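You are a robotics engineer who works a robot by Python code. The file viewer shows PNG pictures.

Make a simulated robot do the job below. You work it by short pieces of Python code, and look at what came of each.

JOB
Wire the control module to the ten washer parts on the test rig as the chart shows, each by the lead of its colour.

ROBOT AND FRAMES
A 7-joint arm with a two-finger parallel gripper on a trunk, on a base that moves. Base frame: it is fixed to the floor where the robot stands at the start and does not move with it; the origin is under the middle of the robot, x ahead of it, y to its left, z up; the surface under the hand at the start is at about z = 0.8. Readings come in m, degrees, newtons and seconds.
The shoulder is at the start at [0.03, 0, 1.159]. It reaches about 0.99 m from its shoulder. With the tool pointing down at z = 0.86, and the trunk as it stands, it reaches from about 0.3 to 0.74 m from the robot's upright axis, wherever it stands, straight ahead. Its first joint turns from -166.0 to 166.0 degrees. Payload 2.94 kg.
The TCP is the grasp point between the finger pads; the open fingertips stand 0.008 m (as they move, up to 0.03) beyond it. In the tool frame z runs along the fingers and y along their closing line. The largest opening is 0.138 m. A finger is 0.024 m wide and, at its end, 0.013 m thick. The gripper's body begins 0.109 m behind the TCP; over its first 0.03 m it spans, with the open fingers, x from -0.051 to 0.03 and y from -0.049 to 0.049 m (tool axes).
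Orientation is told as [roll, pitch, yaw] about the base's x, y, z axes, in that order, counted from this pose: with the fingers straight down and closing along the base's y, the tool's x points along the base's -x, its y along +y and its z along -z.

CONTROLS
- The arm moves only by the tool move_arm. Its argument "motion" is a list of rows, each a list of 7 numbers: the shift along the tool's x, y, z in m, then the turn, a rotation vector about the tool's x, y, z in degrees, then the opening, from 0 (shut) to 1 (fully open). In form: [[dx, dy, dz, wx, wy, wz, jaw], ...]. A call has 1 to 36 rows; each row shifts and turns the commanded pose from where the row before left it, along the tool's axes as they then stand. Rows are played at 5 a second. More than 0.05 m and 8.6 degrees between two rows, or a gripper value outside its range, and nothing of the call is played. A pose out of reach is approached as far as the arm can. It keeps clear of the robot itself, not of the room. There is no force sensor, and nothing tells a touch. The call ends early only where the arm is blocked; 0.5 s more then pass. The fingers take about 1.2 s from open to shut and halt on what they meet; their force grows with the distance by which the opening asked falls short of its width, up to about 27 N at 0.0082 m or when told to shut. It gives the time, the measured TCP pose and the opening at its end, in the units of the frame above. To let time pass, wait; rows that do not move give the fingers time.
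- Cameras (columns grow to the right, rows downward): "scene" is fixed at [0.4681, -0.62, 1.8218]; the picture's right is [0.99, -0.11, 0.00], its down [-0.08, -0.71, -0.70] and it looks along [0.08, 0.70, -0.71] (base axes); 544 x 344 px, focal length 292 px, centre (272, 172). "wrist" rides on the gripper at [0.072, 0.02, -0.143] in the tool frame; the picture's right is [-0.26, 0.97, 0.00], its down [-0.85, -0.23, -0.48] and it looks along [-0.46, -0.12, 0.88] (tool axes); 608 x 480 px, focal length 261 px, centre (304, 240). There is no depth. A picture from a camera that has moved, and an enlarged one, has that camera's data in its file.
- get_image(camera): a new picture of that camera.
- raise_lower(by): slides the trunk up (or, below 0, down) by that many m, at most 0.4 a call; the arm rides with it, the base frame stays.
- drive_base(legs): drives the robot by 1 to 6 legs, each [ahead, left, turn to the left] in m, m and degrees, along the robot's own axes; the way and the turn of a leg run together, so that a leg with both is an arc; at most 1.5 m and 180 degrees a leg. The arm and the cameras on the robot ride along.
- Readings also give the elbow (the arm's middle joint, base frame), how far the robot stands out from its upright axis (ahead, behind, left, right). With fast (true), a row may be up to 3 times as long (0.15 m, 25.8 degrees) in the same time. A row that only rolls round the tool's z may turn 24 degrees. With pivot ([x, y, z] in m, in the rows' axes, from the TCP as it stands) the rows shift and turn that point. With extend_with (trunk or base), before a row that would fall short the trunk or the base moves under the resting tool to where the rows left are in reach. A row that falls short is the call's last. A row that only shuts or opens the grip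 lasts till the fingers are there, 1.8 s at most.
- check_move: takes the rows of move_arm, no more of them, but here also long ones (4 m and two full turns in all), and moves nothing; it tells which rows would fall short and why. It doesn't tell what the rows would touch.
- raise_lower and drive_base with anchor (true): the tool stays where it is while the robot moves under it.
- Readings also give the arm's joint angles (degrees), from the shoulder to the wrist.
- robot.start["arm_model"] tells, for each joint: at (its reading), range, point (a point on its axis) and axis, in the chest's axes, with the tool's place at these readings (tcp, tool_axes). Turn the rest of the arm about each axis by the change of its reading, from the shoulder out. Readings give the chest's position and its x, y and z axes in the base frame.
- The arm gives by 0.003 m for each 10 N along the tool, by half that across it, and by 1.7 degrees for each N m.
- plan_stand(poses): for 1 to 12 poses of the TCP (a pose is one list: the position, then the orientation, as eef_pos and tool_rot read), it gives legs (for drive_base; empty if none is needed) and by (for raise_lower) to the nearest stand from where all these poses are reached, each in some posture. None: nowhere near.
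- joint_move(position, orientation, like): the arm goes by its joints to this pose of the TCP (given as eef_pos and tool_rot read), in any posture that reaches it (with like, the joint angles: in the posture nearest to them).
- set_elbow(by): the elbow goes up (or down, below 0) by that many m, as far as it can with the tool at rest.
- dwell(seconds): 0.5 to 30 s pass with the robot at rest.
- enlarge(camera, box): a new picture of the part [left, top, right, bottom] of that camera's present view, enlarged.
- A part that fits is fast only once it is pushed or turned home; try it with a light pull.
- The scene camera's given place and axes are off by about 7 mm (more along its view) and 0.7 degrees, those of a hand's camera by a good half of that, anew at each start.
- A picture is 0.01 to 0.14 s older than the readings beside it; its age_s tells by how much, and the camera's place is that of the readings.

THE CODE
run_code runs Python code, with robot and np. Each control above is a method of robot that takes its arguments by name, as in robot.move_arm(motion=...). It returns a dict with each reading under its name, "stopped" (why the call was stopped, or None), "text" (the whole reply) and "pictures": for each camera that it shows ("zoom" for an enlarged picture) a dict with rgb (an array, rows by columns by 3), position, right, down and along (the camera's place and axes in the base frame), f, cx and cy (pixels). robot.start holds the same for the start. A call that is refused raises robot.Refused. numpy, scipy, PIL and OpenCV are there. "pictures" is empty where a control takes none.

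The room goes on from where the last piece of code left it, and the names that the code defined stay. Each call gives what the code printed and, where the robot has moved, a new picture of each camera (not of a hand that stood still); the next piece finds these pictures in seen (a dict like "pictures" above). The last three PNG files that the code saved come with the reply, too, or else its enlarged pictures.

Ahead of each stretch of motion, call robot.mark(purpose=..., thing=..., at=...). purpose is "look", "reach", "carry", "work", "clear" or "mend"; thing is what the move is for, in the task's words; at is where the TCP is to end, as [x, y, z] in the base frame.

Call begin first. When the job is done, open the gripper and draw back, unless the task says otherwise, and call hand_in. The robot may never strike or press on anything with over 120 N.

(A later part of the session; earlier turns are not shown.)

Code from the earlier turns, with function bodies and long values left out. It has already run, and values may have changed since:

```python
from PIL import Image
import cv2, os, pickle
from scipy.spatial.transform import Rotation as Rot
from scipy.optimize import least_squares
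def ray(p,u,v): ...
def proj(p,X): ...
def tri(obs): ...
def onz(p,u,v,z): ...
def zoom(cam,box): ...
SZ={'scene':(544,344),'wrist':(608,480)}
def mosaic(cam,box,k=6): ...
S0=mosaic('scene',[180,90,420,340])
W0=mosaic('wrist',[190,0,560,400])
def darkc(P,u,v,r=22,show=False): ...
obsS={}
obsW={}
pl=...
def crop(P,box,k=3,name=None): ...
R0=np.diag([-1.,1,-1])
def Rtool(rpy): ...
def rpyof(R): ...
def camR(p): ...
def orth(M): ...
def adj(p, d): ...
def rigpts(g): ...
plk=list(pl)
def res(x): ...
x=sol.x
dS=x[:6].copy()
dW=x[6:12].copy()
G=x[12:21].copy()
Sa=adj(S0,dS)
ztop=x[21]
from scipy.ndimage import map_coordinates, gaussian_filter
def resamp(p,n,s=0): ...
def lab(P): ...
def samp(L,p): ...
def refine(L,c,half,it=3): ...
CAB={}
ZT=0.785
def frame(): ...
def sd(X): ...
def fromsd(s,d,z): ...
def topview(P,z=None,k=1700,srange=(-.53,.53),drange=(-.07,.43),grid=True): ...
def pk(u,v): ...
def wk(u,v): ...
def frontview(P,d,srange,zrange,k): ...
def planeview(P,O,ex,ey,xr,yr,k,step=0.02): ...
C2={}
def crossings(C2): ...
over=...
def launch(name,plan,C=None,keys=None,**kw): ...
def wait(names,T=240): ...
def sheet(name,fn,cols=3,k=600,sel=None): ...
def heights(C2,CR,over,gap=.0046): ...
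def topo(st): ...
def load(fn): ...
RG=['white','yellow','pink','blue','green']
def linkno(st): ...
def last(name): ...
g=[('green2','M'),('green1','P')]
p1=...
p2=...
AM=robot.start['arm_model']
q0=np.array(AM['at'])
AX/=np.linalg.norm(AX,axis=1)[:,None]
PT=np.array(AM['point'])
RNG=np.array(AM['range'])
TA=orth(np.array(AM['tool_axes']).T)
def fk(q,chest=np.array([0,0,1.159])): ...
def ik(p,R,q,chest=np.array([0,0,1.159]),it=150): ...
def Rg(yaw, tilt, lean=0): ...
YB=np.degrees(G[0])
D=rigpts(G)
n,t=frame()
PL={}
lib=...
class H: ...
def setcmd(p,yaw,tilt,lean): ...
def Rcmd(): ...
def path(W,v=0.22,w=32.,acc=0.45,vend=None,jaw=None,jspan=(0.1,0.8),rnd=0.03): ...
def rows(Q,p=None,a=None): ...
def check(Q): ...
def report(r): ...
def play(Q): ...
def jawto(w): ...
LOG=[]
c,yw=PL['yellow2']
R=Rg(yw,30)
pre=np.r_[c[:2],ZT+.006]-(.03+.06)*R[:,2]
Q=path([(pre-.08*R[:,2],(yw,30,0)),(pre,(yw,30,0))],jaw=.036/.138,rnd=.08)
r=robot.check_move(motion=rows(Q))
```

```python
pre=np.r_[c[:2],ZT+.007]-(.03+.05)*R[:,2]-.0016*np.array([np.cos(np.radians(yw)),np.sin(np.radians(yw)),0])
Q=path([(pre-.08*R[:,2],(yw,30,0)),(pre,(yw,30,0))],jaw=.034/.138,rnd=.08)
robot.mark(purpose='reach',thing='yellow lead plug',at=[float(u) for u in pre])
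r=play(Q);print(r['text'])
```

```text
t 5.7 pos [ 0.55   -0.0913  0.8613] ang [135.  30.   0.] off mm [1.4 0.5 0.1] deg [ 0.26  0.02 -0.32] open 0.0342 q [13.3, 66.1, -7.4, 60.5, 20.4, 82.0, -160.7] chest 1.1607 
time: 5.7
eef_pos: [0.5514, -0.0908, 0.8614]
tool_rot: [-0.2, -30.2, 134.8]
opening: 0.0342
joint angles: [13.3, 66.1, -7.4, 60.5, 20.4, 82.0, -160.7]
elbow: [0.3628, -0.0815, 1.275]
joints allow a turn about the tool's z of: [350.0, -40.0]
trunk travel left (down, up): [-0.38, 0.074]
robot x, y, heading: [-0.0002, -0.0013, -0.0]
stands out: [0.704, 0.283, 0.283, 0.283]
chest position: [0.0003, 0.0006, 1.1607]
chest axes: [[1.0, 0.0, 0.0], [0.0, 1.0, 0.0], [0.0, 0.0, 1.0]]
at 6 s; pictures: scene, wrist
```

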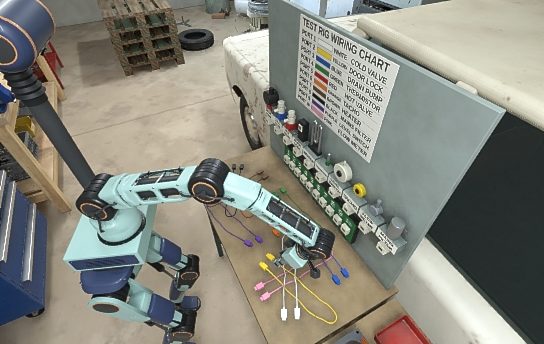

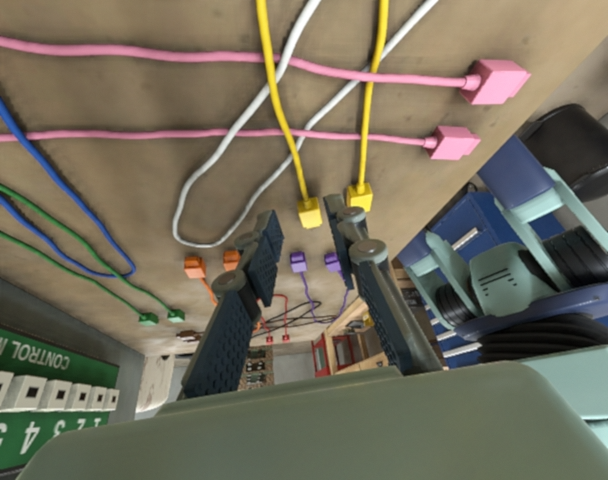

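```python
W1=mosaic('wrist',[0,40,540,430])
W1['cmd']=(H.p.copy(),H.a.copy())
Image.fromarray(W1['rgb'][(180-40)*6:(345-40)*6,170*6:420*6]).save('a.png')
Image.fromarray(W1['rgb'][(280-40)*6:,:200*6]).save('b.png')
Image.fromarray(W1['rgb'][:(175-40)*6,410*6:]).save('c.png')
print(Rcmd().T@(W1['position']-H.p));print((Rcmd().T@camR(W1)).T)
```

```text
[ 0.0726  0.0208 -0.143 ]
[[-0.2646  0.9643  0.004 ]
 [-0.8465 -0.2302 -0.48  ]
 [-0.4619 -0.1304  0.8772]]
at 6 s; pictures: a.png, b.png, c.png
```

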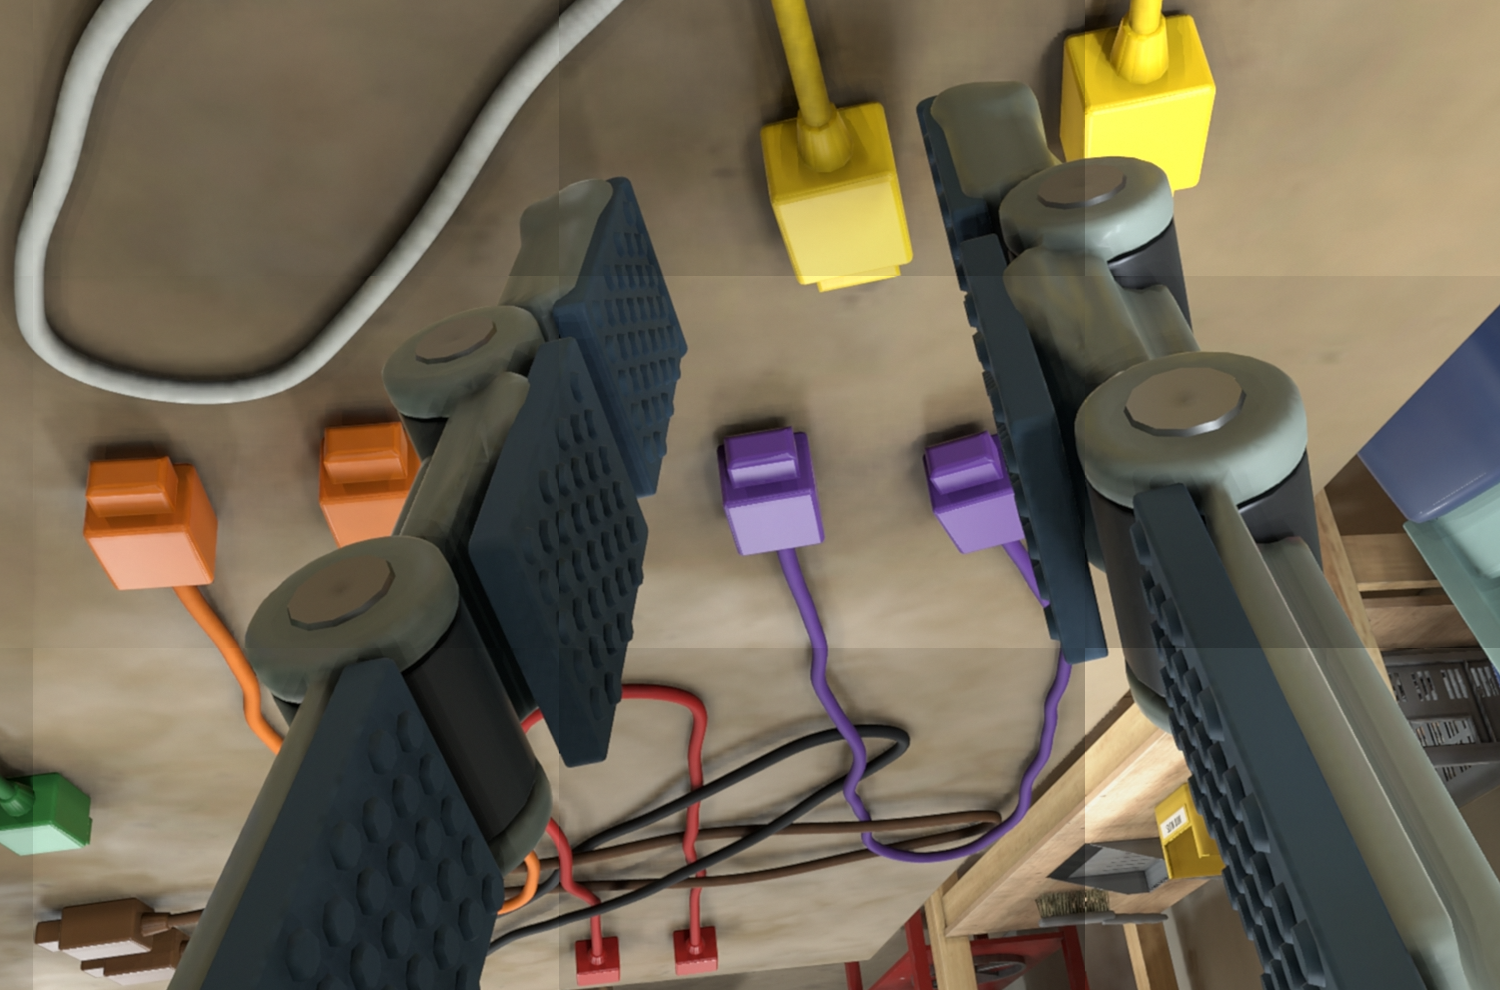

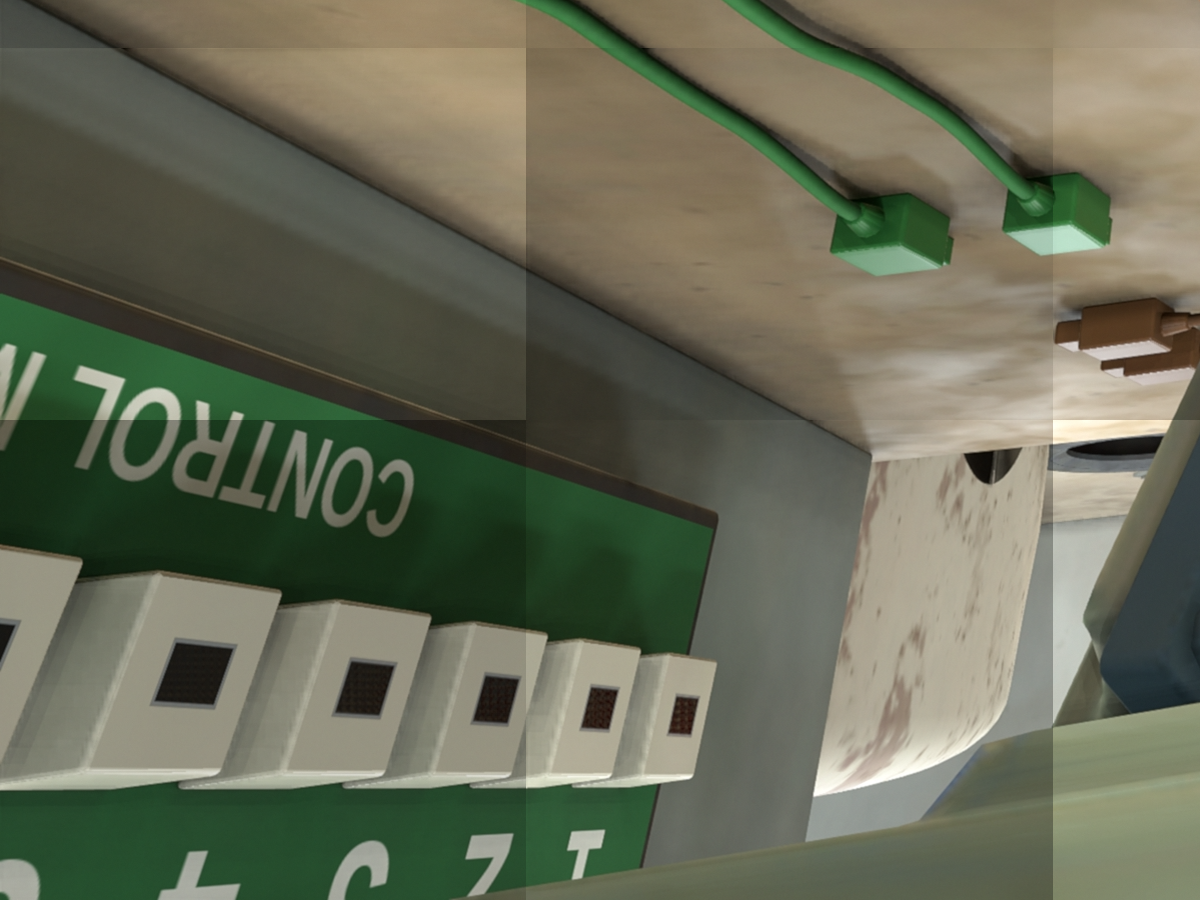

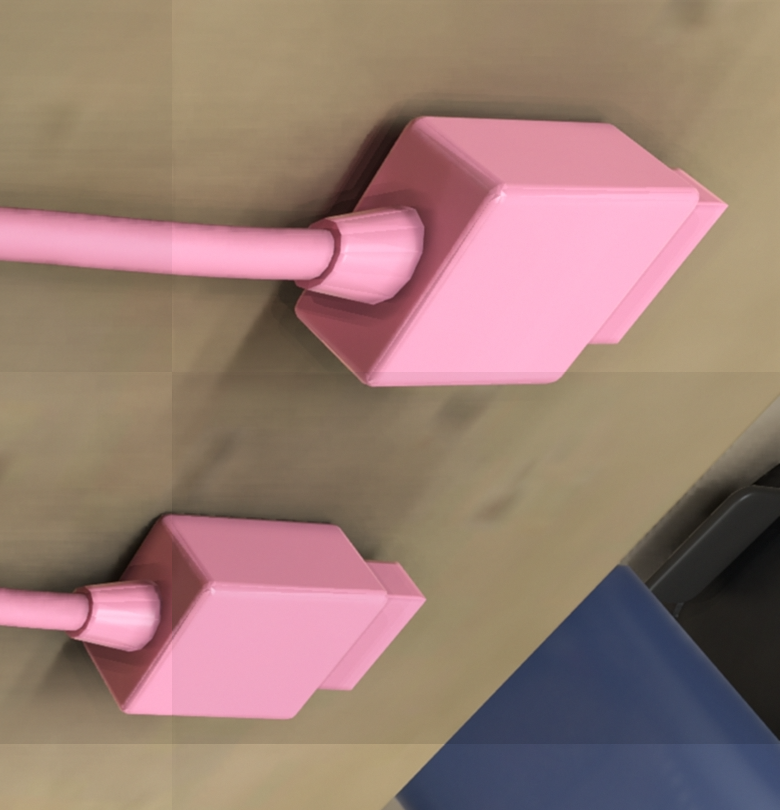

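```python
lib=r'''
DIM=np.array([.024,.018,.012,.010,.0133,.007]);RR=.0007
def prep(P):
    if 'lab' not in P: P['lab']=cv2.GaussianBlur(cv2.cvtColor(P['rgb'],cv2.COLOR_RGB2LAB).astype(np.float32),(0,0),1.0)
    return P['lab']
def hitbox(o,d,lo,hi):
    with np.errstate(divide='ignore',invalid='ignore'):
        a=(lo-o)/d;b=(hi-o)/d
    t0=np.minimum(a,b).max(1);t1=np.maximum(a,b).min(1);return (t0<t1)&(t1>0)
def modelpts(U,part,off,dim):
    h=np.where(part[:,None]==0,dim[:3]/2,np.array([dim[3]/2,dim[4]/2,dim[5]/2]));c=np.where(part[:,None]==0,0,np.array([dim[0]/2+dim[3]/2,0,0]))
    return c+U*h+off
def pedges(cam,dim=None,ns=9,nose=True):
    dim=DIM if dim is None else dim
    U=[];part=[];off=[];tan=[];sil=[]
    for pt in ((0,1) if nose else (0,)):
        h=dim[:3]/2 if pt==0 else dim[3:]/2;c=np.zeros(3) if pt==0 else np.array([dim[0]/2+dim[3]/2,0,0]);v=cam-c
        for ax in range(3):
            i,j=[a for a in range(3) if a!=ax]
            for si in (-1,1):
                for sj in (-1,1):
                    fi=v[i]*si>h[i];fj=v[j]*sj>h[j]
                    if not(fi or fj): continue
                    if pt==1 and ax!=0 and (si==-1): continue
                    for u in np.linspace(-.78,.78,ns if pt==0 else ns//2+1):
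                        q=np.zeros(3);q[ax]=u;q[i]=si;q[j]=sj;b=np.zeros(3);b[i]=si;b[j]=sj;e=np.eye(3)[ax]
                        if fi and fj: m=b/2**.5
                        else: m=np.cross(e,v-q*h);m/=np.linalg.norm(m);m*=np.sign(m@b)
                        o=RR*(m-b)
                        if pt==1 and ax!=0: o=o-.0006*b*[0,1,1]
                        if pt==1 and ax==0 and u>.6: continue
                        U.append(q);part.append(pt);off.append(o);tan.append(e);sil.append(not(fi and fj))
    U,part,off,tan,sil=map(np.array,(U,part,off,tan,sil));X=modelpts(U,part,off,dim);d=cam-X;d/=np.linalg.norm(d,axis=1)[:,None]
    e=.0004;h=dim[:3]/2;hn=dim[3:]/2;cn=np.array([dim[0]/2+dim[3]/2,0,0])
    occ=(part==1)&hitbox(X,d,-h-e,h+e);occ|=(part==0)&(hitbox(X,d,cn-hn-e,cn+hn+e)|hitbox(X,-d,cn-hn*[.8,1,1],cn+hn)&sil)
    occ|=hitbox(X,d,np.array([-.021,-.0042,-.0042]),np.array([-h[0]-1e-4,.0042,.0042]))|hitbox(X,d,np.array([-.06,-.003,-.012]),np.array([-.02,.003,.003]))
    k=~occ;return U[k],part[k],off[k],tan[k],sil[k]
def eobs(P,c,R,srch,dim=None,boxes=(),nose=True):
    dim=DIM if dim is None else dim
    U,part,off,tan,sil=pedges(R.T@(P['position']-c),dim,nose=nose);X=c+modelpts(U,part,off,dim)@R.T
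    ok=np.ones(len(X),bool)
    for (bp,bR,lo,hi) in boxes:
        d=P['position']-X;ok&=~hitbox((X-bp)@bR,d@bR,lo,hi)
    uv=proj(P,X);t=proj(P,X+1e-4*tan@R.T)-uv;t/=np.linalg.norm(t,axis=1)[:,None]+1e-12;nn=np.stack([-t[:,1],t[:,0]],1)
    sp=max(2.,srch*P['f']/np.linalg.norm(c-P['position']));o=np.arange(-np.ceil(sp)-1,np.ceil(sp)+1.01,.5)
    L=prep(P);v=sum(samp(L,uv[:,None]+nn[:,None]*o[None,:,None]+t[:,None]*a) for a in(-1.5,0,1.5))/3
    g=np.linalg.norm((v[:,4:]-v[:,:-4])*[.6,1,1],axis=2);oo=o[2:-2];gs=np.minimum(g,25)*0+np.sqrt(g)*np.exp(-.5*(oo/sp)**2)
    pk=np.zeros_like(g,bool);pk[:,1:-1]=(g[:,1:-1]>=g[:,:-2])&(g[:,1:-1]>=g[:,2:]);i=np.argmax(gs*pk,1);i=np.clip(i,1,len(oo)-2);r=np.arange(len(i))
    a,b,d=g[r,i-1],g[r,i],g[r,i+1];sub=np.clip(.5*(a-d)/(a-2*b+d-1e-9),-1,1)*.5
    ok&=(b>3)&pk[r,i]&(uv[:,0]>3)&(uv[:,1]>3)&(uv[:,0]<L.shape[1]-3)&(uv[:,1]<L.shape[0]-3)
    q=uv+nn*(oo[i]+sub)[:,None];wt=np.where(sil,1.,.6)*np.where(part==0,1,.7)
    return dict(U=U[ok],part=part[ok],off=off[ok],nn=nn[ok],q=q[ok],w=wt[ok],n=len(U))
def eres(P,c,R,ob,dim=None):
    dim=DIM if dim is None else dim
    return ((proj(P,c+modelpts(ob['U'],ob['part'],ob['off'],dim)@R.T)-ob['q'])*ob['nn']).sum(1)*ob['w']
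def Rz(y): return Rot.from_euler('z',y,degrees=True).as_matrix()
def fitplug(views,c,R,sig=(.01,.01,.0003,.3,.3,15),boxes=(),sch=(.003,.002,.0012,.0008,.0005,.0004),nose=True):
    """sig: prior for shift (base axes) and turn (plug axes, deg)"""
    sig=np.array(sig,float);x=np.zeros(6);f=lambda x:(c+x[:3]*1e-3,R@Rot.from_rotvec(x[3:],degrees=True).as_matrix())
    s=sig*[1e3,1e3,1e3,1,1,1]
    for sr in sch:
        obs=[eobs(P,*f(x),sr,boxes=boxes,nose=nose) for P in views]
        sc=[max(.5,sr*.25*P['f']/np.linalg.norm(c-P['position'])) for P in views]
        def res(x):
            r=np.concatenate([eres(P,*f(x),o)/k for P,o,k in zip(views,obs,sc)])
            return np.r_[np.sign(r)*np.sqrt(np.log1p(r*r))*.5,x/s]
        x=least_squares(res,x).x
    inl=[(int((abs(eres(P,*f(x),o))<1.5*k).sum()),o['n']) for P,o,k in zip(views,obs,sc)]
    return (*f(x),inl)
def boxlines(c,R,h):
    C=np.array([[i,j,k] for i in(-1,1) for j in(-1,1) for k in(-1,1)]);X=c+(C*h)@R.T
    return [(X[a],X[b]) for a in range(8) for b in range(a) if abs(C[a]-C[b]).sum()==2]
def pluglines(c,R): return boxlines(c,R,DIM[:3]/2)+boxlines(c+R[:,0]*(DIM[0]+DIM[3])/2,R,DIM[3:]/2)
def view(P,ctr,half,size,lines=(),flip=False,col=(255,0,255)):
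    u=proj(P,ctr);hp=half*P['f']/((ctr-P['position'])@P['along']);k=size/(2*hp);sg=-1 if flip else 1
    M=np.array([[sg*k,0,size/2-sg*k*(u[0]-.5)-.5],[0,sg*k,size/2-sg*k*(u[1]-.5)-.5]])
    im=cv2.warpAffine(P['rgb'],M,(size,size),flags=cv2.INTER_CUBIC)
    for l in lines:
        a,b=[(sg*k*(proj(P,p)-u)+size/2-.5) for p in l[:2]]
        cv2.line(im,tuple(int(z) for z in a*16),tuple(int(z) for z in b*16),l[2] if len(l)>2 else col,1,cv2.LINE_AA,4)
    return im
def grid(ims,cols,fn):
    ims=list(ims)
    while len(ims)%cols: ims.append(ims[0]*0)
    Image.fromarray(np.vstack([np.hstack(ims[i:i+cols]) for i in range(0,len(ims),cols)])).save(fn)
'''
exec(lib);open('lib2.py','w').write(lib)
prep(S0);prep(W0);prep(W1);Sa=adj(S0,dS);Wa=adj(W0,dW)
PP={}
for k,(c,yw) in PL.items():
    c,R,inl=fitplug([Sa,Wa],np.r_[c[:2],ztop-.006],Rz(yw),sig=(.01,.01,.002,.3,.3,15),sch=(.002,.0012,.0008,.0008));PP[k]=(c,R);print(k,c,round(np.degrees(np.arctan2(R[1,0],R[0,0])),1),inl)
W1a=adj(W1,dW)
grid([view(W1a,PP[k][0],.03,300,pluglines(*PP[k])) for k in ['yellow2','yellow1','pink1','pink2','purple2','orange2','green1','green2']],4,'a.png')
```

```text
red1 [0.2941 0.4047 0.7923] 117.5 [(67, 79), (65, 85)]
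red2 [0.3323 0.4215 0.7923] 114.8 [(68, 78), (63, 85)]
black1 [0.3911 0.4614 0.7914] 84.6 [(74, 80), (63, 85)]
black2 [0.4292 0.4546 0.7914] 76.6 [(73, 80), (64, 85)]
brown1 [0.5161 0.406  0.7926] 31.4 [(58, 78), (67, 85)]
brown2 [0.5374 0.368  0.7922] 32.2 [(59, 79), (66, 86)]
green1 [0.5791 0.248  0.7918] 119.6 [(66, 81), (72, 100)]
green2 [0.6159 0.2701 0.792 ] 119.8 [(67, 80), (70, 99)]
orange1 [0.5532 0.0489 0.792 ] -62.6 [(84, 101), (66, 83)]
orange2 [0.5884 0.0733 0.7923] -65.0 [(82, 101), (64, 84)]
purple1 [0.4364 0.0122 0.7922] -39.7 [(77, 100), (80, 87)]
purple2 [0.4802 0.0261 0.7921] -52.8 [(75, 101), (69, 85)]
yellow1 [ 0.4906 -0.095   0.7906] 128.7 [(56, 82), (80, 105)]
yellow2 [ 0.5214 -0.0628  0.7922] 131.8 [(57, 81), (78, 105)]
pink1 [ 0.4699 -0.1695  0.792 ] -157.9 [(78, 100), (66, 100)]
pink2 [ 0.4879 -0.2078  0.7917] -156.0 [(74, 101), (46, 99)]
white1 [ 0.5416 -0.2713  0.7923] -97.6 [(96, 104), (53, 81)]
white2 [ 0.5863 -0.273   0.7926] -98.8 [(84, 105), (46, 80)]
blue1 [ 0.7461 -0.1756  0.7919] -70.2 [(75, 101), (65, 81)]
blue2 [ 0.7849 -0.1539  0.7917] -68.4 [(74, 100), (58, 81)]
at 6 s; pictures: a.png
```

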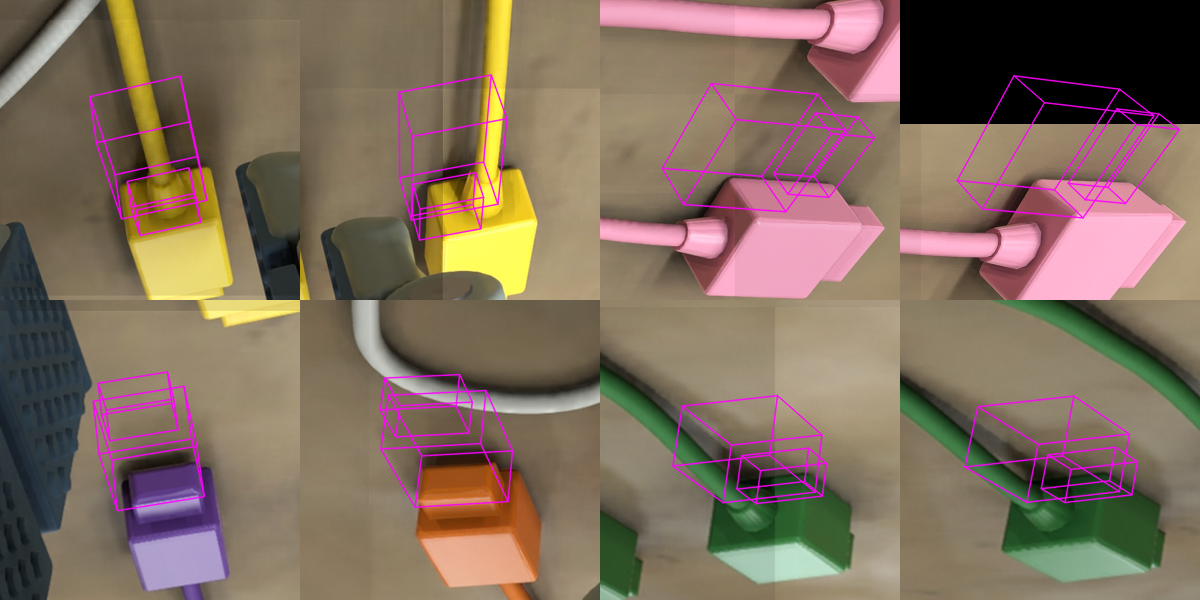

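```python
def slotedges(P,ctr,g,srch=.0012,hw=(.0076,.0044)):
    """edge points of a slot's rim (outer border against the pale face)"""
    n=np.array([np.cos(g),np.sin(g),0]);t=np.array([np.sin(g),-np.cos(g),0]);z=np.array([0,0,1.]);L=prep(P)[...,:1];U=[];N=[]
    for u in np.linspace(-.75,.75,7):
        for s in(-1,1): U.append((u,s));N.append((0,s))
    for u in np.linspace(-.6,.6,5):
        for s in(-1,1): U.append((s,u));N.append((s,0))
    U=np.array(U);N=np.array(N,float);B=np.array([t,z]);X=ctr+(U*hw)@B;uv=proj(P,X)
    tt=proj(P,X+1e-4*(N[:,::-1]@B))-uv;tt/=np.linalg.norm(tt,axis=1)[:,None];nn=np.stack([-tt[:,1],tt[:,0]],1)
    o1=((proj(P,X+1e-3*(N@B))-uv)*nn).sum(1);nn*=np.sign(o1)[:,None];sp=max(2.5,abs(o1).mean()*srch*1e3);o=np.arange(-np.ceil(sp)-1,np.ceil(sp)+1.01,.25)
    pp=uv[:,None]+nn[:,None]*o[None,:,None];v=map_coordinates(L[...,0],[pp[...,1]-.5,pp[...,0]-.5],order=1)
    lo=v[:,:4].mean(1);hi=v[:,-4:].mean(1);ok=(hi-lo>50)&(lo<np.percentile(lo,25)+25)&(hi>np.percentile(hi,75)*.8)
    fr=np.clip((v-lo[:,None])/(hi-lo+1e-6)[:,None],0,1);e=o[-1]-fr.mean(1)*(o[-1]-o[0])
    return dict(U=U[ok],nn=nn[ok],q=(uv+nn*e[:,None])[ok],n=len(U))
rw={'yellow2':(846+1020,233+840),'purple2':(777+1020,524+840),'orange2':(152+1020,560+840),'pink1':(252+2460,655),'pink2':(528+2460,290),'green2':(891,260+1440),'green1':(1058,239+1440),'red1':(697+1020,968+840),'red2':(599+1020,978+840)}
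o1={}
for k,uv in {'M5':(193,674),'M4':(364,688),'M3':(496,699),'M2':(599,708),'M1':(684,715)}.items(): o1[k]=darkc(W1,uv[0],uv[1]+1440,r=60 if k in('M5','M4') else 35)[0]
print(o1)
def jit(P,d):
    q=dict(P);q['position']=P['position']+d[:3];R=Rot.from_rotvec(d[3:]).as_matrix()@orth(camR(P));q['right'],q['down'],q['along']=R.T;return q
def res(x):
    S=adj(S0,x[:6]);W=adj(jit(W0,x[22:28]),x[6:12]);V=adj(jit(W1,x[28:34]),x[6:12]);g=x[12:21];D=rigpts(g);zt=x[21]
    r=[x[:3]/[.005,.005,.008],x[3:6]/np.radians(.5),x[6:9]/.003,x[9:12]/np.radians(.3),x[22:34]/np.tile([.0007]*3+[np.radians(.1)]*3,2)]
    for k,uv in obsS.items(): r.append((proj(S,D[k])-uv)/0.4)
    for k,uv in obsW.items(): r.append((proj(W,D[k])-uv)/0.4)
    for k,uv in o1.items(): r.append((proj(V,D[k])-uv)/0.6)
    for i,k in enumerate(plk):
        X=np.r_[x[34+2*i:36+2*i],zt]
        r.append((proj(S,X)-pl[k][0])/2);r.append((proj(W,X)-pl[k][1])/2)
        if k in rw: r.append((proj(V,X)-rw[k])/4)
    return np.concatenate(r)
x0=np.r_[dS,dW,G,ztop,np.zeros(12),np.concatenate([PP[k][0][:2] for k in plk])]
sol=least_squares(res,x0,x_scale=0.001);x=sol.x
print('cost',2*sol.cost,len(sol.fun));print(x[:3],np.degrees(x[3:6]),x[6:9],np.degrees(x[9:12]));print(np.degrees(x[12]),x[13:22]);print(x[22:34])
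print(np.sqrt(np.diag(np.linalg.inv(sol.jac.T@sol.jac)))[:22])
dS=x[:6].copy();dW=x[6:12].copy();G=x[12:21].copy();ztop=x[21];Sa=adj(S0,dS);Wa=adj(jit(W0,x[22:28]),dW);W1a=adj(jit(W1,x[28:34]),dW);xb=x.copy()
for i,k in enumerate(plk):
    c,R,inl=fitplug([Sa,Wa]+([W1a] if k in rw else []),np.r_[x[34+2*i:36+2*i],ztop-.006],PP[k][1],sig=(.01,.01,.002,.3,.3,15),sch=(.002,.0012,.0008,.0005));PP[k]=(c,R)
    if k in rw: print(k,c,round(np.degrees(np.arctan2(R[1,0],R[0,0])),1),inl)
grid([view(W1a,PP[k][0],.022,400,pluglines(*PP[k])) for k in ['yellow2','pink1','pink2','purple2','orange2','green1']],3,'a.png')
```

```text
{'M5': array([ 194.1897, 2114.3148]), 'M4': array([ 364.8582, 2128.8548]), 'M3': array([ 496.1448, 2139.9196]), 'M2': array([ 599.7826, 2148.5951]), 'M1': array([ 683.4953, 2155.7133])}
cost 50.402874571447356 206
[-0.0024 -0.0062  0.0127] [ 0.3596 -0.5015  0.2441] [-0.0002 -0.0008 -0.001 ] [-0.3326  0.1044 -0.1776]
21.384719991658862 [0.721  0.1007 0.9066 0.0479 0.711  0.1007 1.0265 0.0838 0.8143]
[ 0.0001 -0.0001  0.0001  0.0002 -0.0004 -0.0009 -0.     -0.0001 -0.0002  0.0008 -0.0005  0.0009]
[0.0026 0.0022 0.0031 0.0011 0.0025 0.0029 0.0012 0.0021 0.0021 0.0014 0.0024 0.0028 0.0034 0.0013 0.0018 0.0028 0.0001 0.0012 0.0018 0.0027 0.0002
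 0.0029]
red1 [0.2914 0.3991 0.8084] 118.6 [(69, 79), (55, 85), (49, 58)]
red2 [0.3288 0.4155 0.8085] 115.8 [(67, 79), (60, 85), (45, 58)]
green1 [0.5709 0.2457 0.8093] 120.2 [(57, 81), (78, 100), (35, 65)]
green2 [0.6067 0.2674 0.8095] 120.4 [(64, 80), (75, 99), (38, 66)]
orange2 [0.5809 0.0748 0.8089] -65.7 [(69, 101), (57, 84), (68, 100)]
purple2 [0.4748 0.0285 0.8082] -53.4 [(74, 101), (52, 85), (79, 105)]
yellow2 [ 0.5154 -0.0589  0.8093] 131.8 [(52, 81), (79, 105), (46, 60)]
pink1 [ 0.4654 -0.1631  0.8084] -157.6 [(72, 100), (55, 100), (32, 75)]
pink2 [ 0.4835 -0.2008  0.8091] -156.3 [(58, 101), (49, 99), (23, 77)]
at 6 s; pictures: a.png
```

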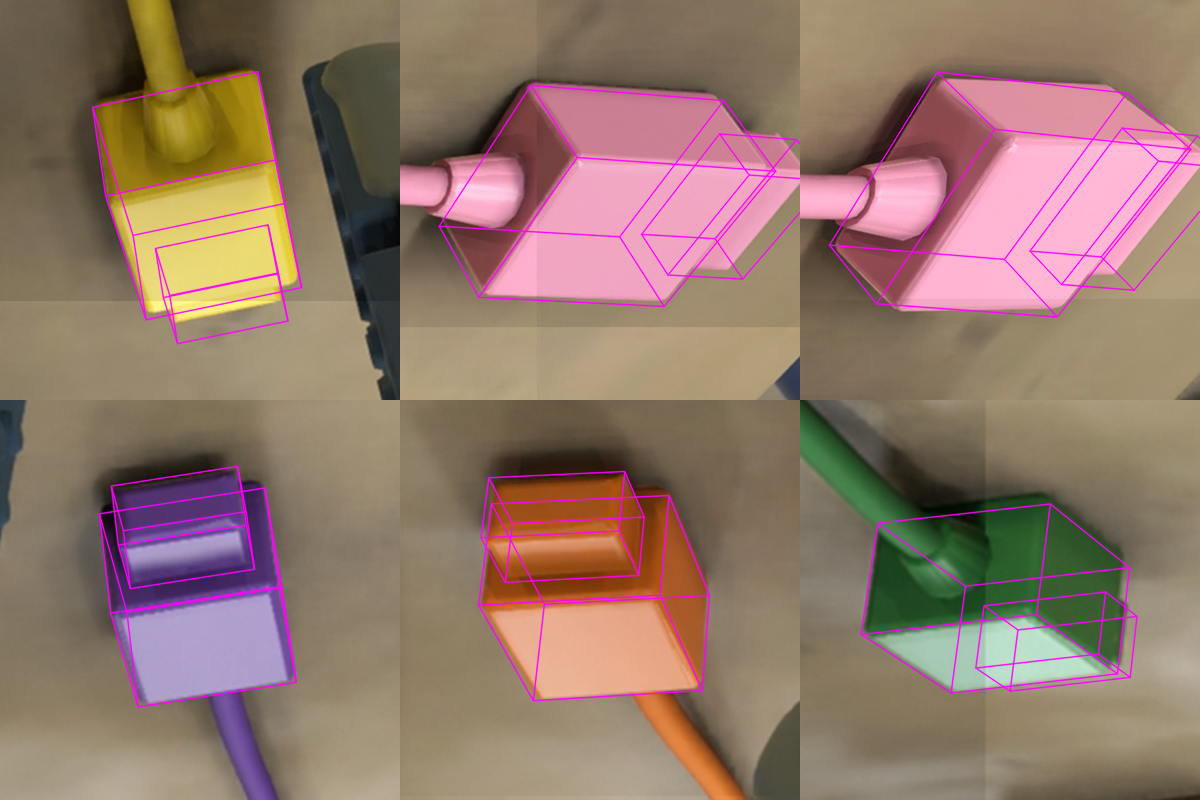

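```python
yaws={k:np.degrees(np.arctan2(PP[k][1][1,0],PP[k][1][0,0])) for k in plk}
SL=np.array([.0074,.0043])
x=np.r_[xb[:34],np.concatenate([[*PP[k][0][:2],np.radians(yaws[k])] for k in plk]),[.0235,.0178,.013,.0085,.013,.007],SL];x[21]=.8015
def unpack(x):
    V=[adj(S0,x[:6]),adj(jit(W0,x[22:28]),x[6:12]),adj(jit(W1,x[28:34]),x[6:12])];dim=x[94:100]
    P={k:(np.r_[x[34+3*i:36+3*i],x[21]+dim[2]/2],Rz(np.degrees(x[36+3*i]))) for i,k in enumerate(plk)}
    return V,rigpts(x[12:21]),P,dim,x[100:102]
def sres(P,ctr,g,ob,hw):
    B=np.array([[np.sin(g),-np.cos(g),0],[0,0,1.]]);return ((proj(P,ctr+(ob['U']*hw)@B)-ob['q'])*ob['nn']).sum(1)
rob=lambda r:np.sign(r)*np.sqrt(np.log1p(r*r))
for sr in (.0015,.001,.0007,.0005):
    V,D,P,dim,hw=unpack(x);EO=[];SO=[]
    for k in plk:
        for j in ([0,1,2] if k in rw else [0,1]): EO.append((k,j,eobs(V[j],*P[k],sr,dim)))
    for j,o in enumerate((obsS,obsW,o1)):
        for k in o: SO.append((k,j,slotedges(V[j],D[k],x[12],.0015,hw)))
    def res(x):
        V,D,P,dim,hw=unpack(x)
        r=[x[:3]/[.005,.005,.008],x[3:6]/np.radians(.5),x[6:9]/.003,x[9:12]/np.radians(.3),x[22:34]/np.tile([.0007]*3+[np.radians(.1)]*3,2)]
        for k,j,o in EO: r.append(.25*rob(eres(V[j],*P[k],o,dim)/((.6,.6,1.5)[j]*sr/.0005)))
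        for k,j,o in SO: r.append(.4*rob(sres(V[j],D[k],x[12],o,hw)/(.4,.4,.8)[j]))
        return np.concatenate(r)
    sol=least_squares(res,x,x_scale=.001,max_nfev=12);x=sol.x
    print('cost',round(2*sol.cost),len(sol.fun),np.degrees(x[12]),x[13:22],x[94:])
print(x[:3],np.degrees(x[3:6]),x[6:9],np.degrees(x[9:12]),x[22:34])
V,D,PP,DIM,SL=unpack(x);Sa,Wa,W1a=V;dS=x[:6].copy();dW=x[6:12].copy();G=x[12:21].copy();ZT=x[21];xb2=x.copy()
print([ (k,j,len(o['U'])) for k,j,o in SO if len(o['U'])<15])
grid([view(W1a,PP[k][0],.024,400,pluglines(*PP[k])) for k in ['yellow2','pink1','pink2','purple2','orange2','green1']],3,'a.png')
```

```text
cost 45 4833 21.25577664316279 [0.7216 0.0996 0.9062 0.0479 0.7116 0.0996 1.0261 0.0839 0.8017] [0.0236 0.0178 0.0134 0.009  0.0135 0.0069 0.0072 0.0042]
cost 52 4777 21.235753120336124 [0.7216 0.0995 0.9062 0.048  0.7117 0.0995 1.0261 0.0839 0.8017] [0.0236 0.0178 0.0134 0.009  0.0135 0.0068 0.0072 0.0042]
cost 70 4775 21.228758396363386 [0.7216 0.0994 0.9062 0.0479 0.7116 0.0995 1.0261 0.0839 0.8018] [0.0236 0.0178 0.0135 0.009  0.0135 0.0068 0.0072 0.0042]
cost 93 4734 21.22219093821561 [0.7215 0.0994 0.9063 0.0479 0.7116 0.0994 1.0262 0.0839 0.8018] [0.0237 0.0178 0.0135 0.009  0.0134 0.0069 0.0072 0.0042]
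[-0.0033 -0.0041  0.0123] [ 0.4471 -0.4273  0.3271] [ 0.0001 -0.0005 -0.0015] [-0.3424  0.081  -0.0093] [ 0.0001 -0.      0.0001 -0.0005  0.0003 -0.0007 -0.     -0.0001 -0.0001  0.0007  0.0007  0.0009]
[('M1', 0, 13), ('M2', 0, 13), ('M3', 0, 14), ('M4', 0, 14), ('M5', 0, 14), ('P1', 0, 12), ('P2', 0, 13), ('P3', 0, 14), ('P4', 0, 14), ('P5', 0, 14)]
at 6 s; pictures: a.png
```

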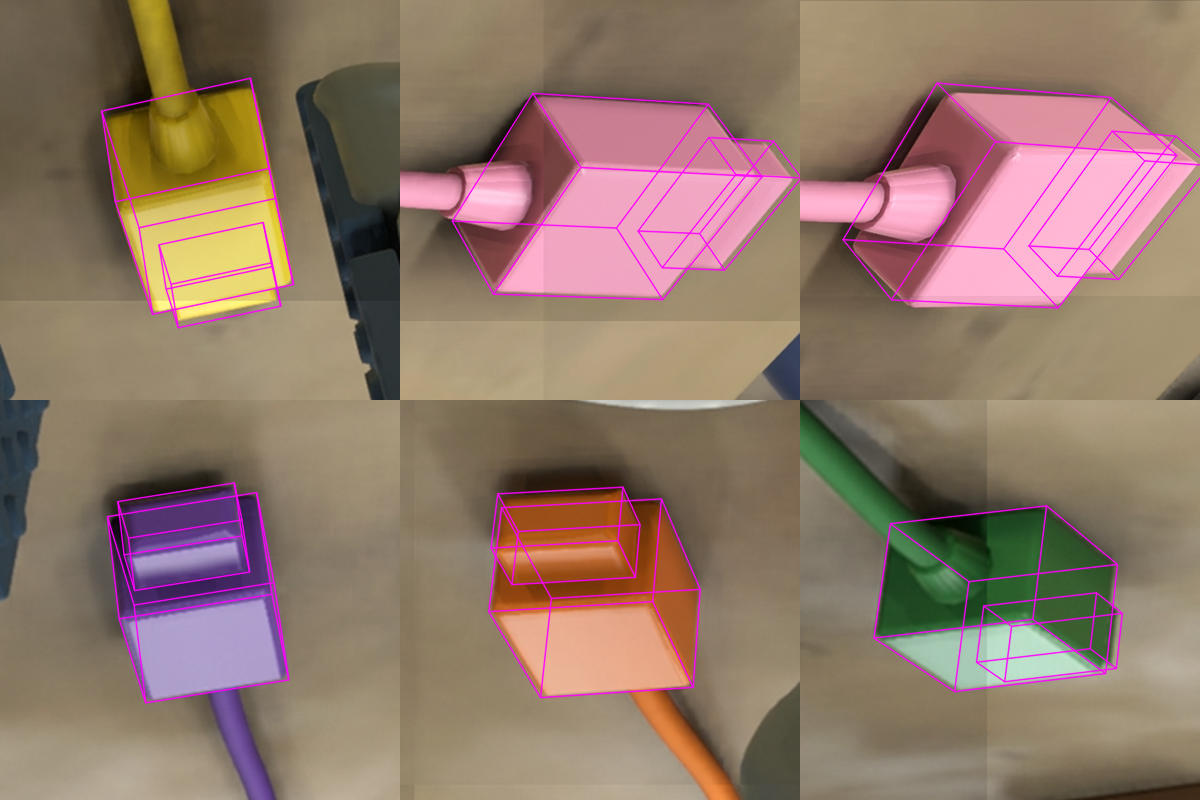

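```python
# hand-eye (nominal) in the tool frame, from the start readings
RCN=orth(Rtool(robot.start['tool_rot']).T@camR(robot.start['pictures']['wrist']));PCN=np.array([.072,.02,-.143])
print(RCN.T, (Rtool(H.r['tool_rot']).T@camR(W1)).T)
RCN=orth(RCN+Rtool(H.r['tool_rot']).T@camR(W1))
def toolof(P):
    "tool pose that goes with a raw wrist picture"
    R=orth(camR(P))@RCN.T;return P['position']-R@PCN,R
def intool(P):
    q=dict(P);q['position']=PCN.copy();q['right'],q['down'],q['along']=RCN.T;return adj(q,dW)
T1=intool(W1)
def ony(P,u,v,y):
    d=ray(P,u,v);return P['position']+d*(y-P['position'][1])/d[1]
for nm,(u,v) in {'L tip near':(629,178),'L tip far':(688,352),'L base near':(570,315),'L base far':(655,492),'L mid near':(575,340),'L mid far':(648,528)}.items(): print(nm,ony(T1,u+1020,v+840,-.0171))
S1=adj(mosaic('scene',[255,225,345,282]),dS)
p,R=toolof(W1);print(p,H.p)
def fingerlines(p,R,w,tip,col=(0,255,255)):
    L=[]
    for s in(-1,1): L+=[(a,b,col) for a,b in boxlines(p+R@[0,s*(w/2+.0065),tip-.016],R,np.array([.012,.0065,.016]))]
    return L
grid([view(S1,p+R[:,2]*.015,.05,700,fingerlines(p,R,.0342,.029)),view(W1a,p+R[:,2]*.015,.05,700,fingerlines(p,R,.0342,.029))],2,'a.png')
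```

```text
[[-0.2606  0.9654  0.0007]
 [-0.8486 -0.2287 -0.477 ]
 [-0.4604 -0.125   0.8789]] [[-0.2613  0.9652 -0.0003]
 [-0.849  -0.23   -0.4758]
 [-0.4593 -0.124   0.8795]]
L tip near [ 0.0116 -0.0171  0.0256]
L tip far [-0.0118 -0.0171  0.0249]
L base near [ 0.0157 -0.0171 -0.0169]
L base far [-0.0083 -0.0171 -0.0112]
L mid near [ 0.0138 -0.0171 -0.0182]
L mid far [-0.0079 -0.0171 -0.0181]
[ 0.5503 -0.0915  0.8614] [ 0.55   -0.0913  0.8613]
at 6 s; pictures: a.png
```

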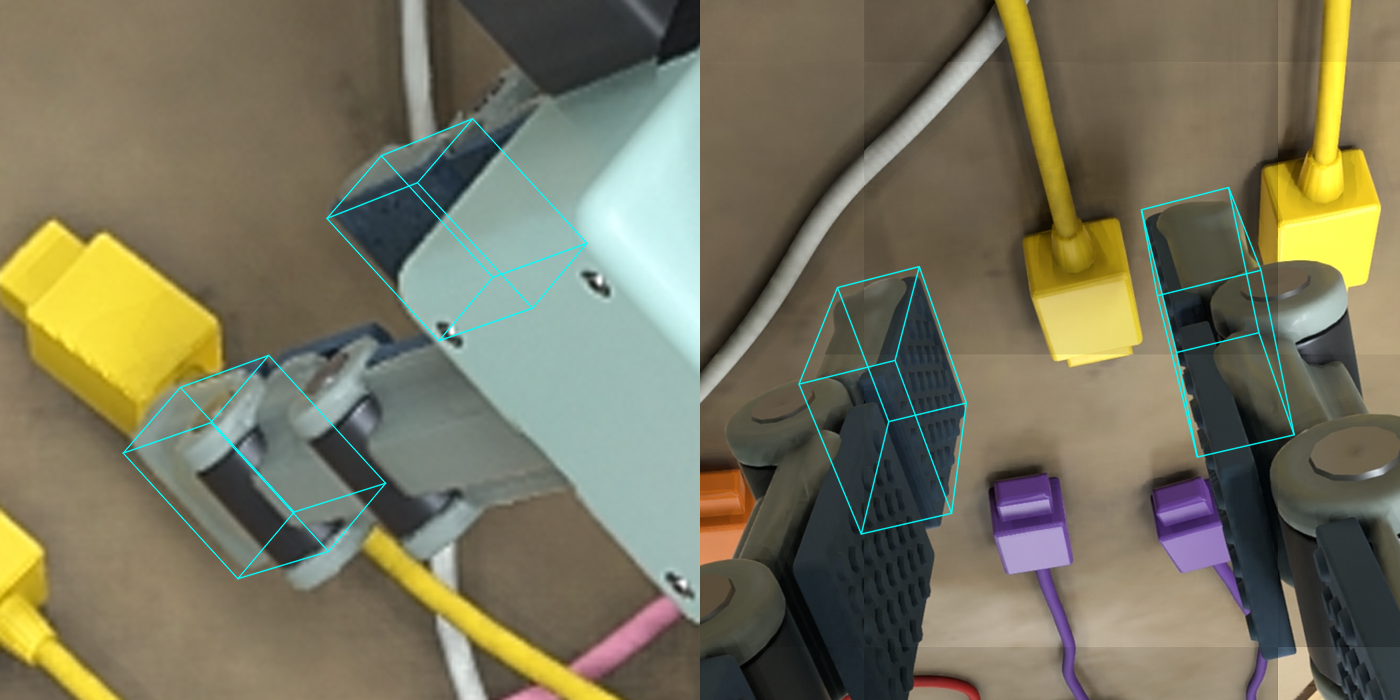

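```python
lib=r'''
TIP=0.030
def graspTCP(c,yaw,tilt,lean=0,back=-.012,low=.0005):
    R=Rg(yaw,tilt,lean);Rp=Rot.from_euler('z',yaw,degrees=True).as_matrix()@Rot.from_euler('x',lean,degrees=True).as_matrix()
    return c+Rp@[back,0,low-DIM[2]/2]-R@[.012,0,TIP]
def rawcam(cam):
    return robot.get_image(camera=cam)['pictures'][cam]
def snap(cam,X,k=6,base=None):
    d=dS if cam=='scene' else dW;W,Hh=SZ[cam]
    if base is None:
        if cam=='scene': base=robot.start['pictures']['scene']
        else: base=H.r['pictures']['wrist'] if 'wrist' in H.r.get('pictures',{}) else rawcam('wrist')
    u=proj(adj(base,d),X);w,h=W/k,Hh/k;l=np.clip(u[0]-w/2,0,W-w);t=np.clip(u[1]-h/2,0,Hh-h)
    z=zoom(cam,[l,t,l+w,t+h]);q=adj(z,d)
    if cam=='wrist': q['tool']=toolof(z)
    return q
def fboxes(p,R,w):
    B=[]
    for s in(-1,1):
        for lo,hi in (([-.0125,w/2-.0003,-.045],[.0125,w/2+.013,TIP]),([-.0165,w/2+.003,-.018],[.0165,w/2+.024,.006]),([-.0165,w/2+.003,-.06],[.0165,w/2+.027,-.034])):
            lo=np.array(lo);hi=np.array(hi)
            if s<0: lo[1],hi[1]=-hi[1],-lo[1]
            B.append((p,R,lo,hi))
    return B
def yawof(R): return float(np.degrees(np.arctan2(R[1,0],R[0,0])))
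def near(a,b): return b+(a-b+180)%360-180
def mark(purpose,thing,at): robot.mark(purpose=purpose,thing=thing,at=[float(u) for u in at])
'''
exec(lib);open('lib3.py','w').write(lib)
print(H.r['pictures'].keys())
Wz=snap('wrist',PP['yellow2'][0]);p,R=Wz['tool']
c,Rp,inl=fitplug([Wz],*PP['yellow2'],sig=(.003,.003,.0002,.5,1,5),boxes=fboxes(p,R,.034),sch=(.0012,.0008,.0005,.0004));print(c,yawof(Rp),Rot.from_matrix(Rp).as_euler('ZYX',degrees=True),inl,p-H.p)
yw=near(yawof(Rp),H.a[0]);g=graspTCP(c,yw,30)-(p-H.p);Rr=Rg(yw,30)
Q=path([(g-.022*Rr[:,2],(yw,30,0)),(g,(yw,30,0))],v=.08,acc=.2,vend=(.008,.03),rnd=.015)
mark('reach','yellow lead plug',g)
play(Q);r=jawto(0)
Wz=snap('wrist',c);p,R=Wz['tool']
c2,Rp2,inl=fitplug([Wz],c,Rp,sig=(.003,.003,.0003,2,2,4),boxes=fboxes(p,R,.018),sch=(.0015,.001,.0008,.0005,.0004));print(c2,Rot.from_matrix(Rp2).as_euler('ZYX',degrees=True),inl,p-H.p,'in tool',R.T@(c2-p))
Sz=snap('scene',c)
grid([view(Wz,c2,.03,600,pluglines(c2,Rp2)+fingerlines(p,R,.018,TIP)),view(Sz,c2,.03,600,pluglines(c2,Rp2)+fingerlines(p,R,.018,TIP))],2,'a.png')
```

```text
dict_keys([])
[ 0.5152 -0.0588  0.8086] 132.1860712954043 [132.1861   0.7553   0.3078] [(51, 75)] [ 0.0004 -0.0001  0.0001]
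t 7.2 pos [ 0.526  -0.071   0.8343] ang [132.2  30.    0. ] off mm [-0.6 -0.3  0.9] deg [0.26 0.01 0.11] open 0.0342 q [11.6, 64.1, -8.3, 70.5, 23.3, 74.2, -161.5] chest 1.1614 
t 8.0 pos [ 0.526  -0.071   0.8343] ang [132.2  30.    0. ] off mm [-0.6 -0.2  0.8] deg [0.21 0.07 0.16] open 0.018 q [11.6, 64.1, -8.3, 70.5, 23.3, 74.2, -161.5] chest 1.1614 
[ 0.5143 -0.0579  0.8086] [132.7431   3.221    0.1919] [(12, 73)] [ 0.0005 -0.0005  0.0008] in tool [-0.0025 -0.0001  0.032 ]
at 8 s; pictures: scene, wrist, a.png
```

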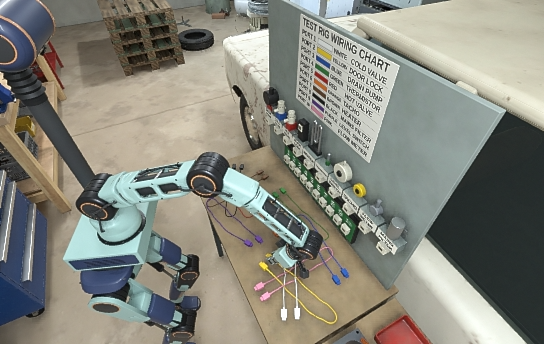

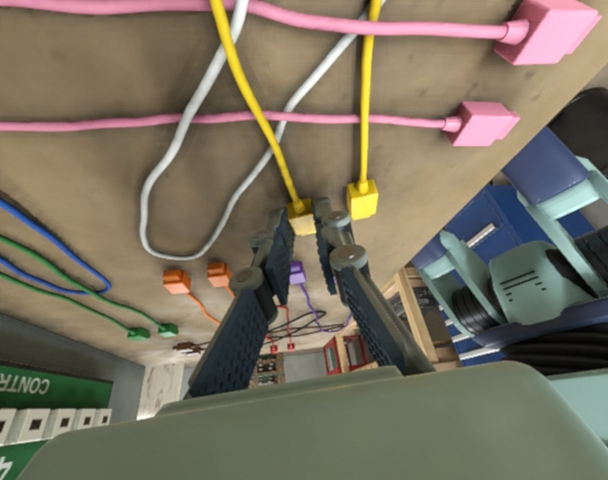

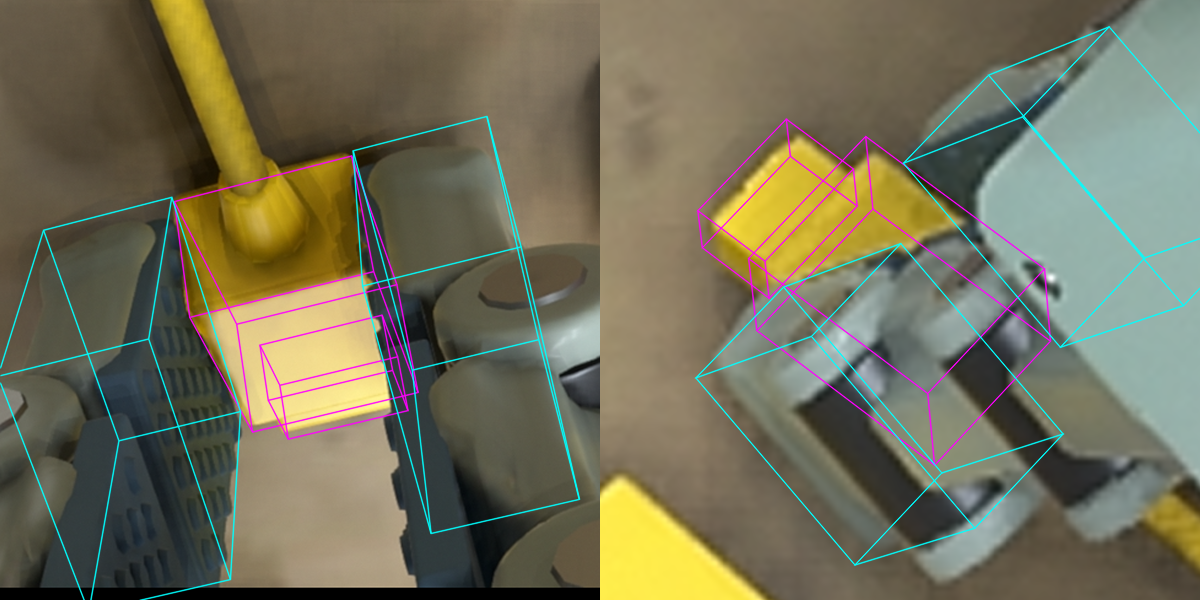

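```python
s=open('ropes.py').read().replace('*.0489,-.012,.107','*.048,-.012,.1045').replace('*.0856,-.0225,.229','*.084,-.022,.2245')
open('ropes.py','w').write(s);ropes=load('ropes.py')
n,t=frame()
for k in CAB:
    X=np.array([onz(Sa,*q,ZT+.004) for q in CAB[k]['cs']]);q=sd(X);C2[k]=resamp(np.c_[q[:,0],-q[:,1]],31)
CR=crossings(C2);print(len(CR),np.linalg.norm(np.diff(C2['yellow'],axis=0),axis=1).sum());C3=heights(C2,CR,over)
print({k:(sd(v[0]).round(3),round(yawof(v[1])-np.degrees(G[0])+90)) for k,v in PP.items()})
ims=[]
for Lg in (.036,.06):
  for tgt,via in (((0.125,0.125),[(0.2,0.2,.12),(0.13,.13,.07)]),((0.135,0.122),[(0.16,0.13,.06)]),((0.11,0.125),[(0.15,.14,.08)])):
    Sm=ropes.Sim({k:C3[k] for k in RG},Lg=Lg);Sm.move('yellow2',tgt,yaw=172,via=via,h=.05);ims.append(ropes.draw(Sm.state(),str(Lg)+str(tgt),k=800)[:,330:])
grid(ims,3,'a.png')
```

```text
38 0.5917133723531267
13.346793874124282 4.502155113967038
{'red1': (array([-0.366,  0.305]), 187), 'red2': (array([-0.368,  0.264]), 184), 'black1': (array([-0.383,  0.196]), 153), 'black2': (array([-0.363,  0.164]), 145), 'brown1': (array([-0.288,  0.101]), 100), 'brown2': (array([-0.246,  0.095]), 101), 'green1': (array([-0.121,  0.1  ]), 189), 'green2': (array([-0.129,  0.059]), 189), 'orange1': (array([0.052, 0.194]), 6), 'orange2': (array([0.042, 0.153]), 4), 'purple1': (array([0.044, 0.314]), 29), 'purple2': (array([0.047, 0.269]), 16), 'yellow1': (array([0.162, 0.302]), 198), 'yellow2': (array([0.142, 0.263]), 201), 'pink1': (array([0.221, 0.347]), -88), 'pink2': (array([0.263, 0.344]), -86), 'white1': (array([0.34 , 0.318]), -29), 'white2': (array([0.357, 0.278]), -30), 'blue1': (array([0.325, 0.102]), 2), 'blue2': (array([0.319, 0.054]), 0)}
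at 8 s; pictures: a.png
```

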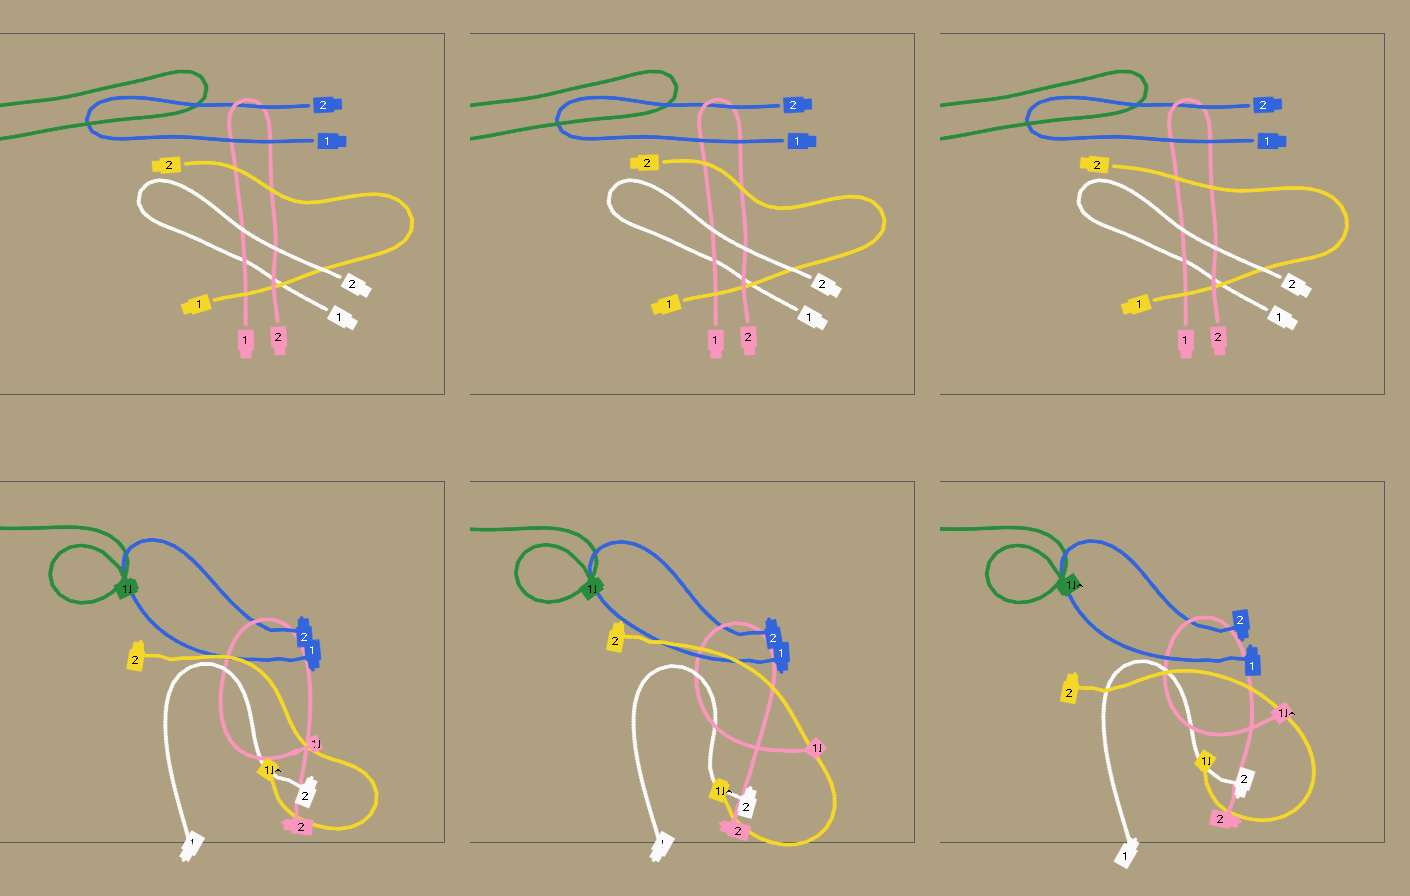

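```python
YB=np.degrees(G[0])
def byaw(b): return b-90+YB
def B(s,d,h): return fromsd(s,d,ZT+h)
OFF=np.array([.0004,-.0003,.0005])
yw=byaw(174);ct=B(.118,.123,DIM[2]/2);g=graspTCP(ct,yw,30)-OFF+[0,0,.0005]
up=np.array([0,0,1.])
Q=path([(H.p+.075*up,H.a),(g+.07*up+.015*t,(yw,30,0)),(g,(yw,30,0))],v=.15,acc=.3,vend=(.008,.04),rnd=.05)
mark('carry','yellow lead plug, laid aside to free the white lead',g)
r=play(Q)
Sz=adj(mosaic('scene',[270,215,360,300]),dS)
Image.fromarray(topview(Sz,srange=(0,.47),drange=(0,.4),k=1800)).save('a.png')
```

```text
t 10.7 pos [ 0.6406 -0.0017  0.8343] ang [105.2  30.    0. ] off mm [-0.2  0.6  0.6] deg [0.1  0.03 0.28] open 0.018 q [8.5, 72.0, -7.1, 52.4, 34.7, 74.2, -132.2] chest 1.1596
at 11 s; pictures: scene, wrist, a.png
```

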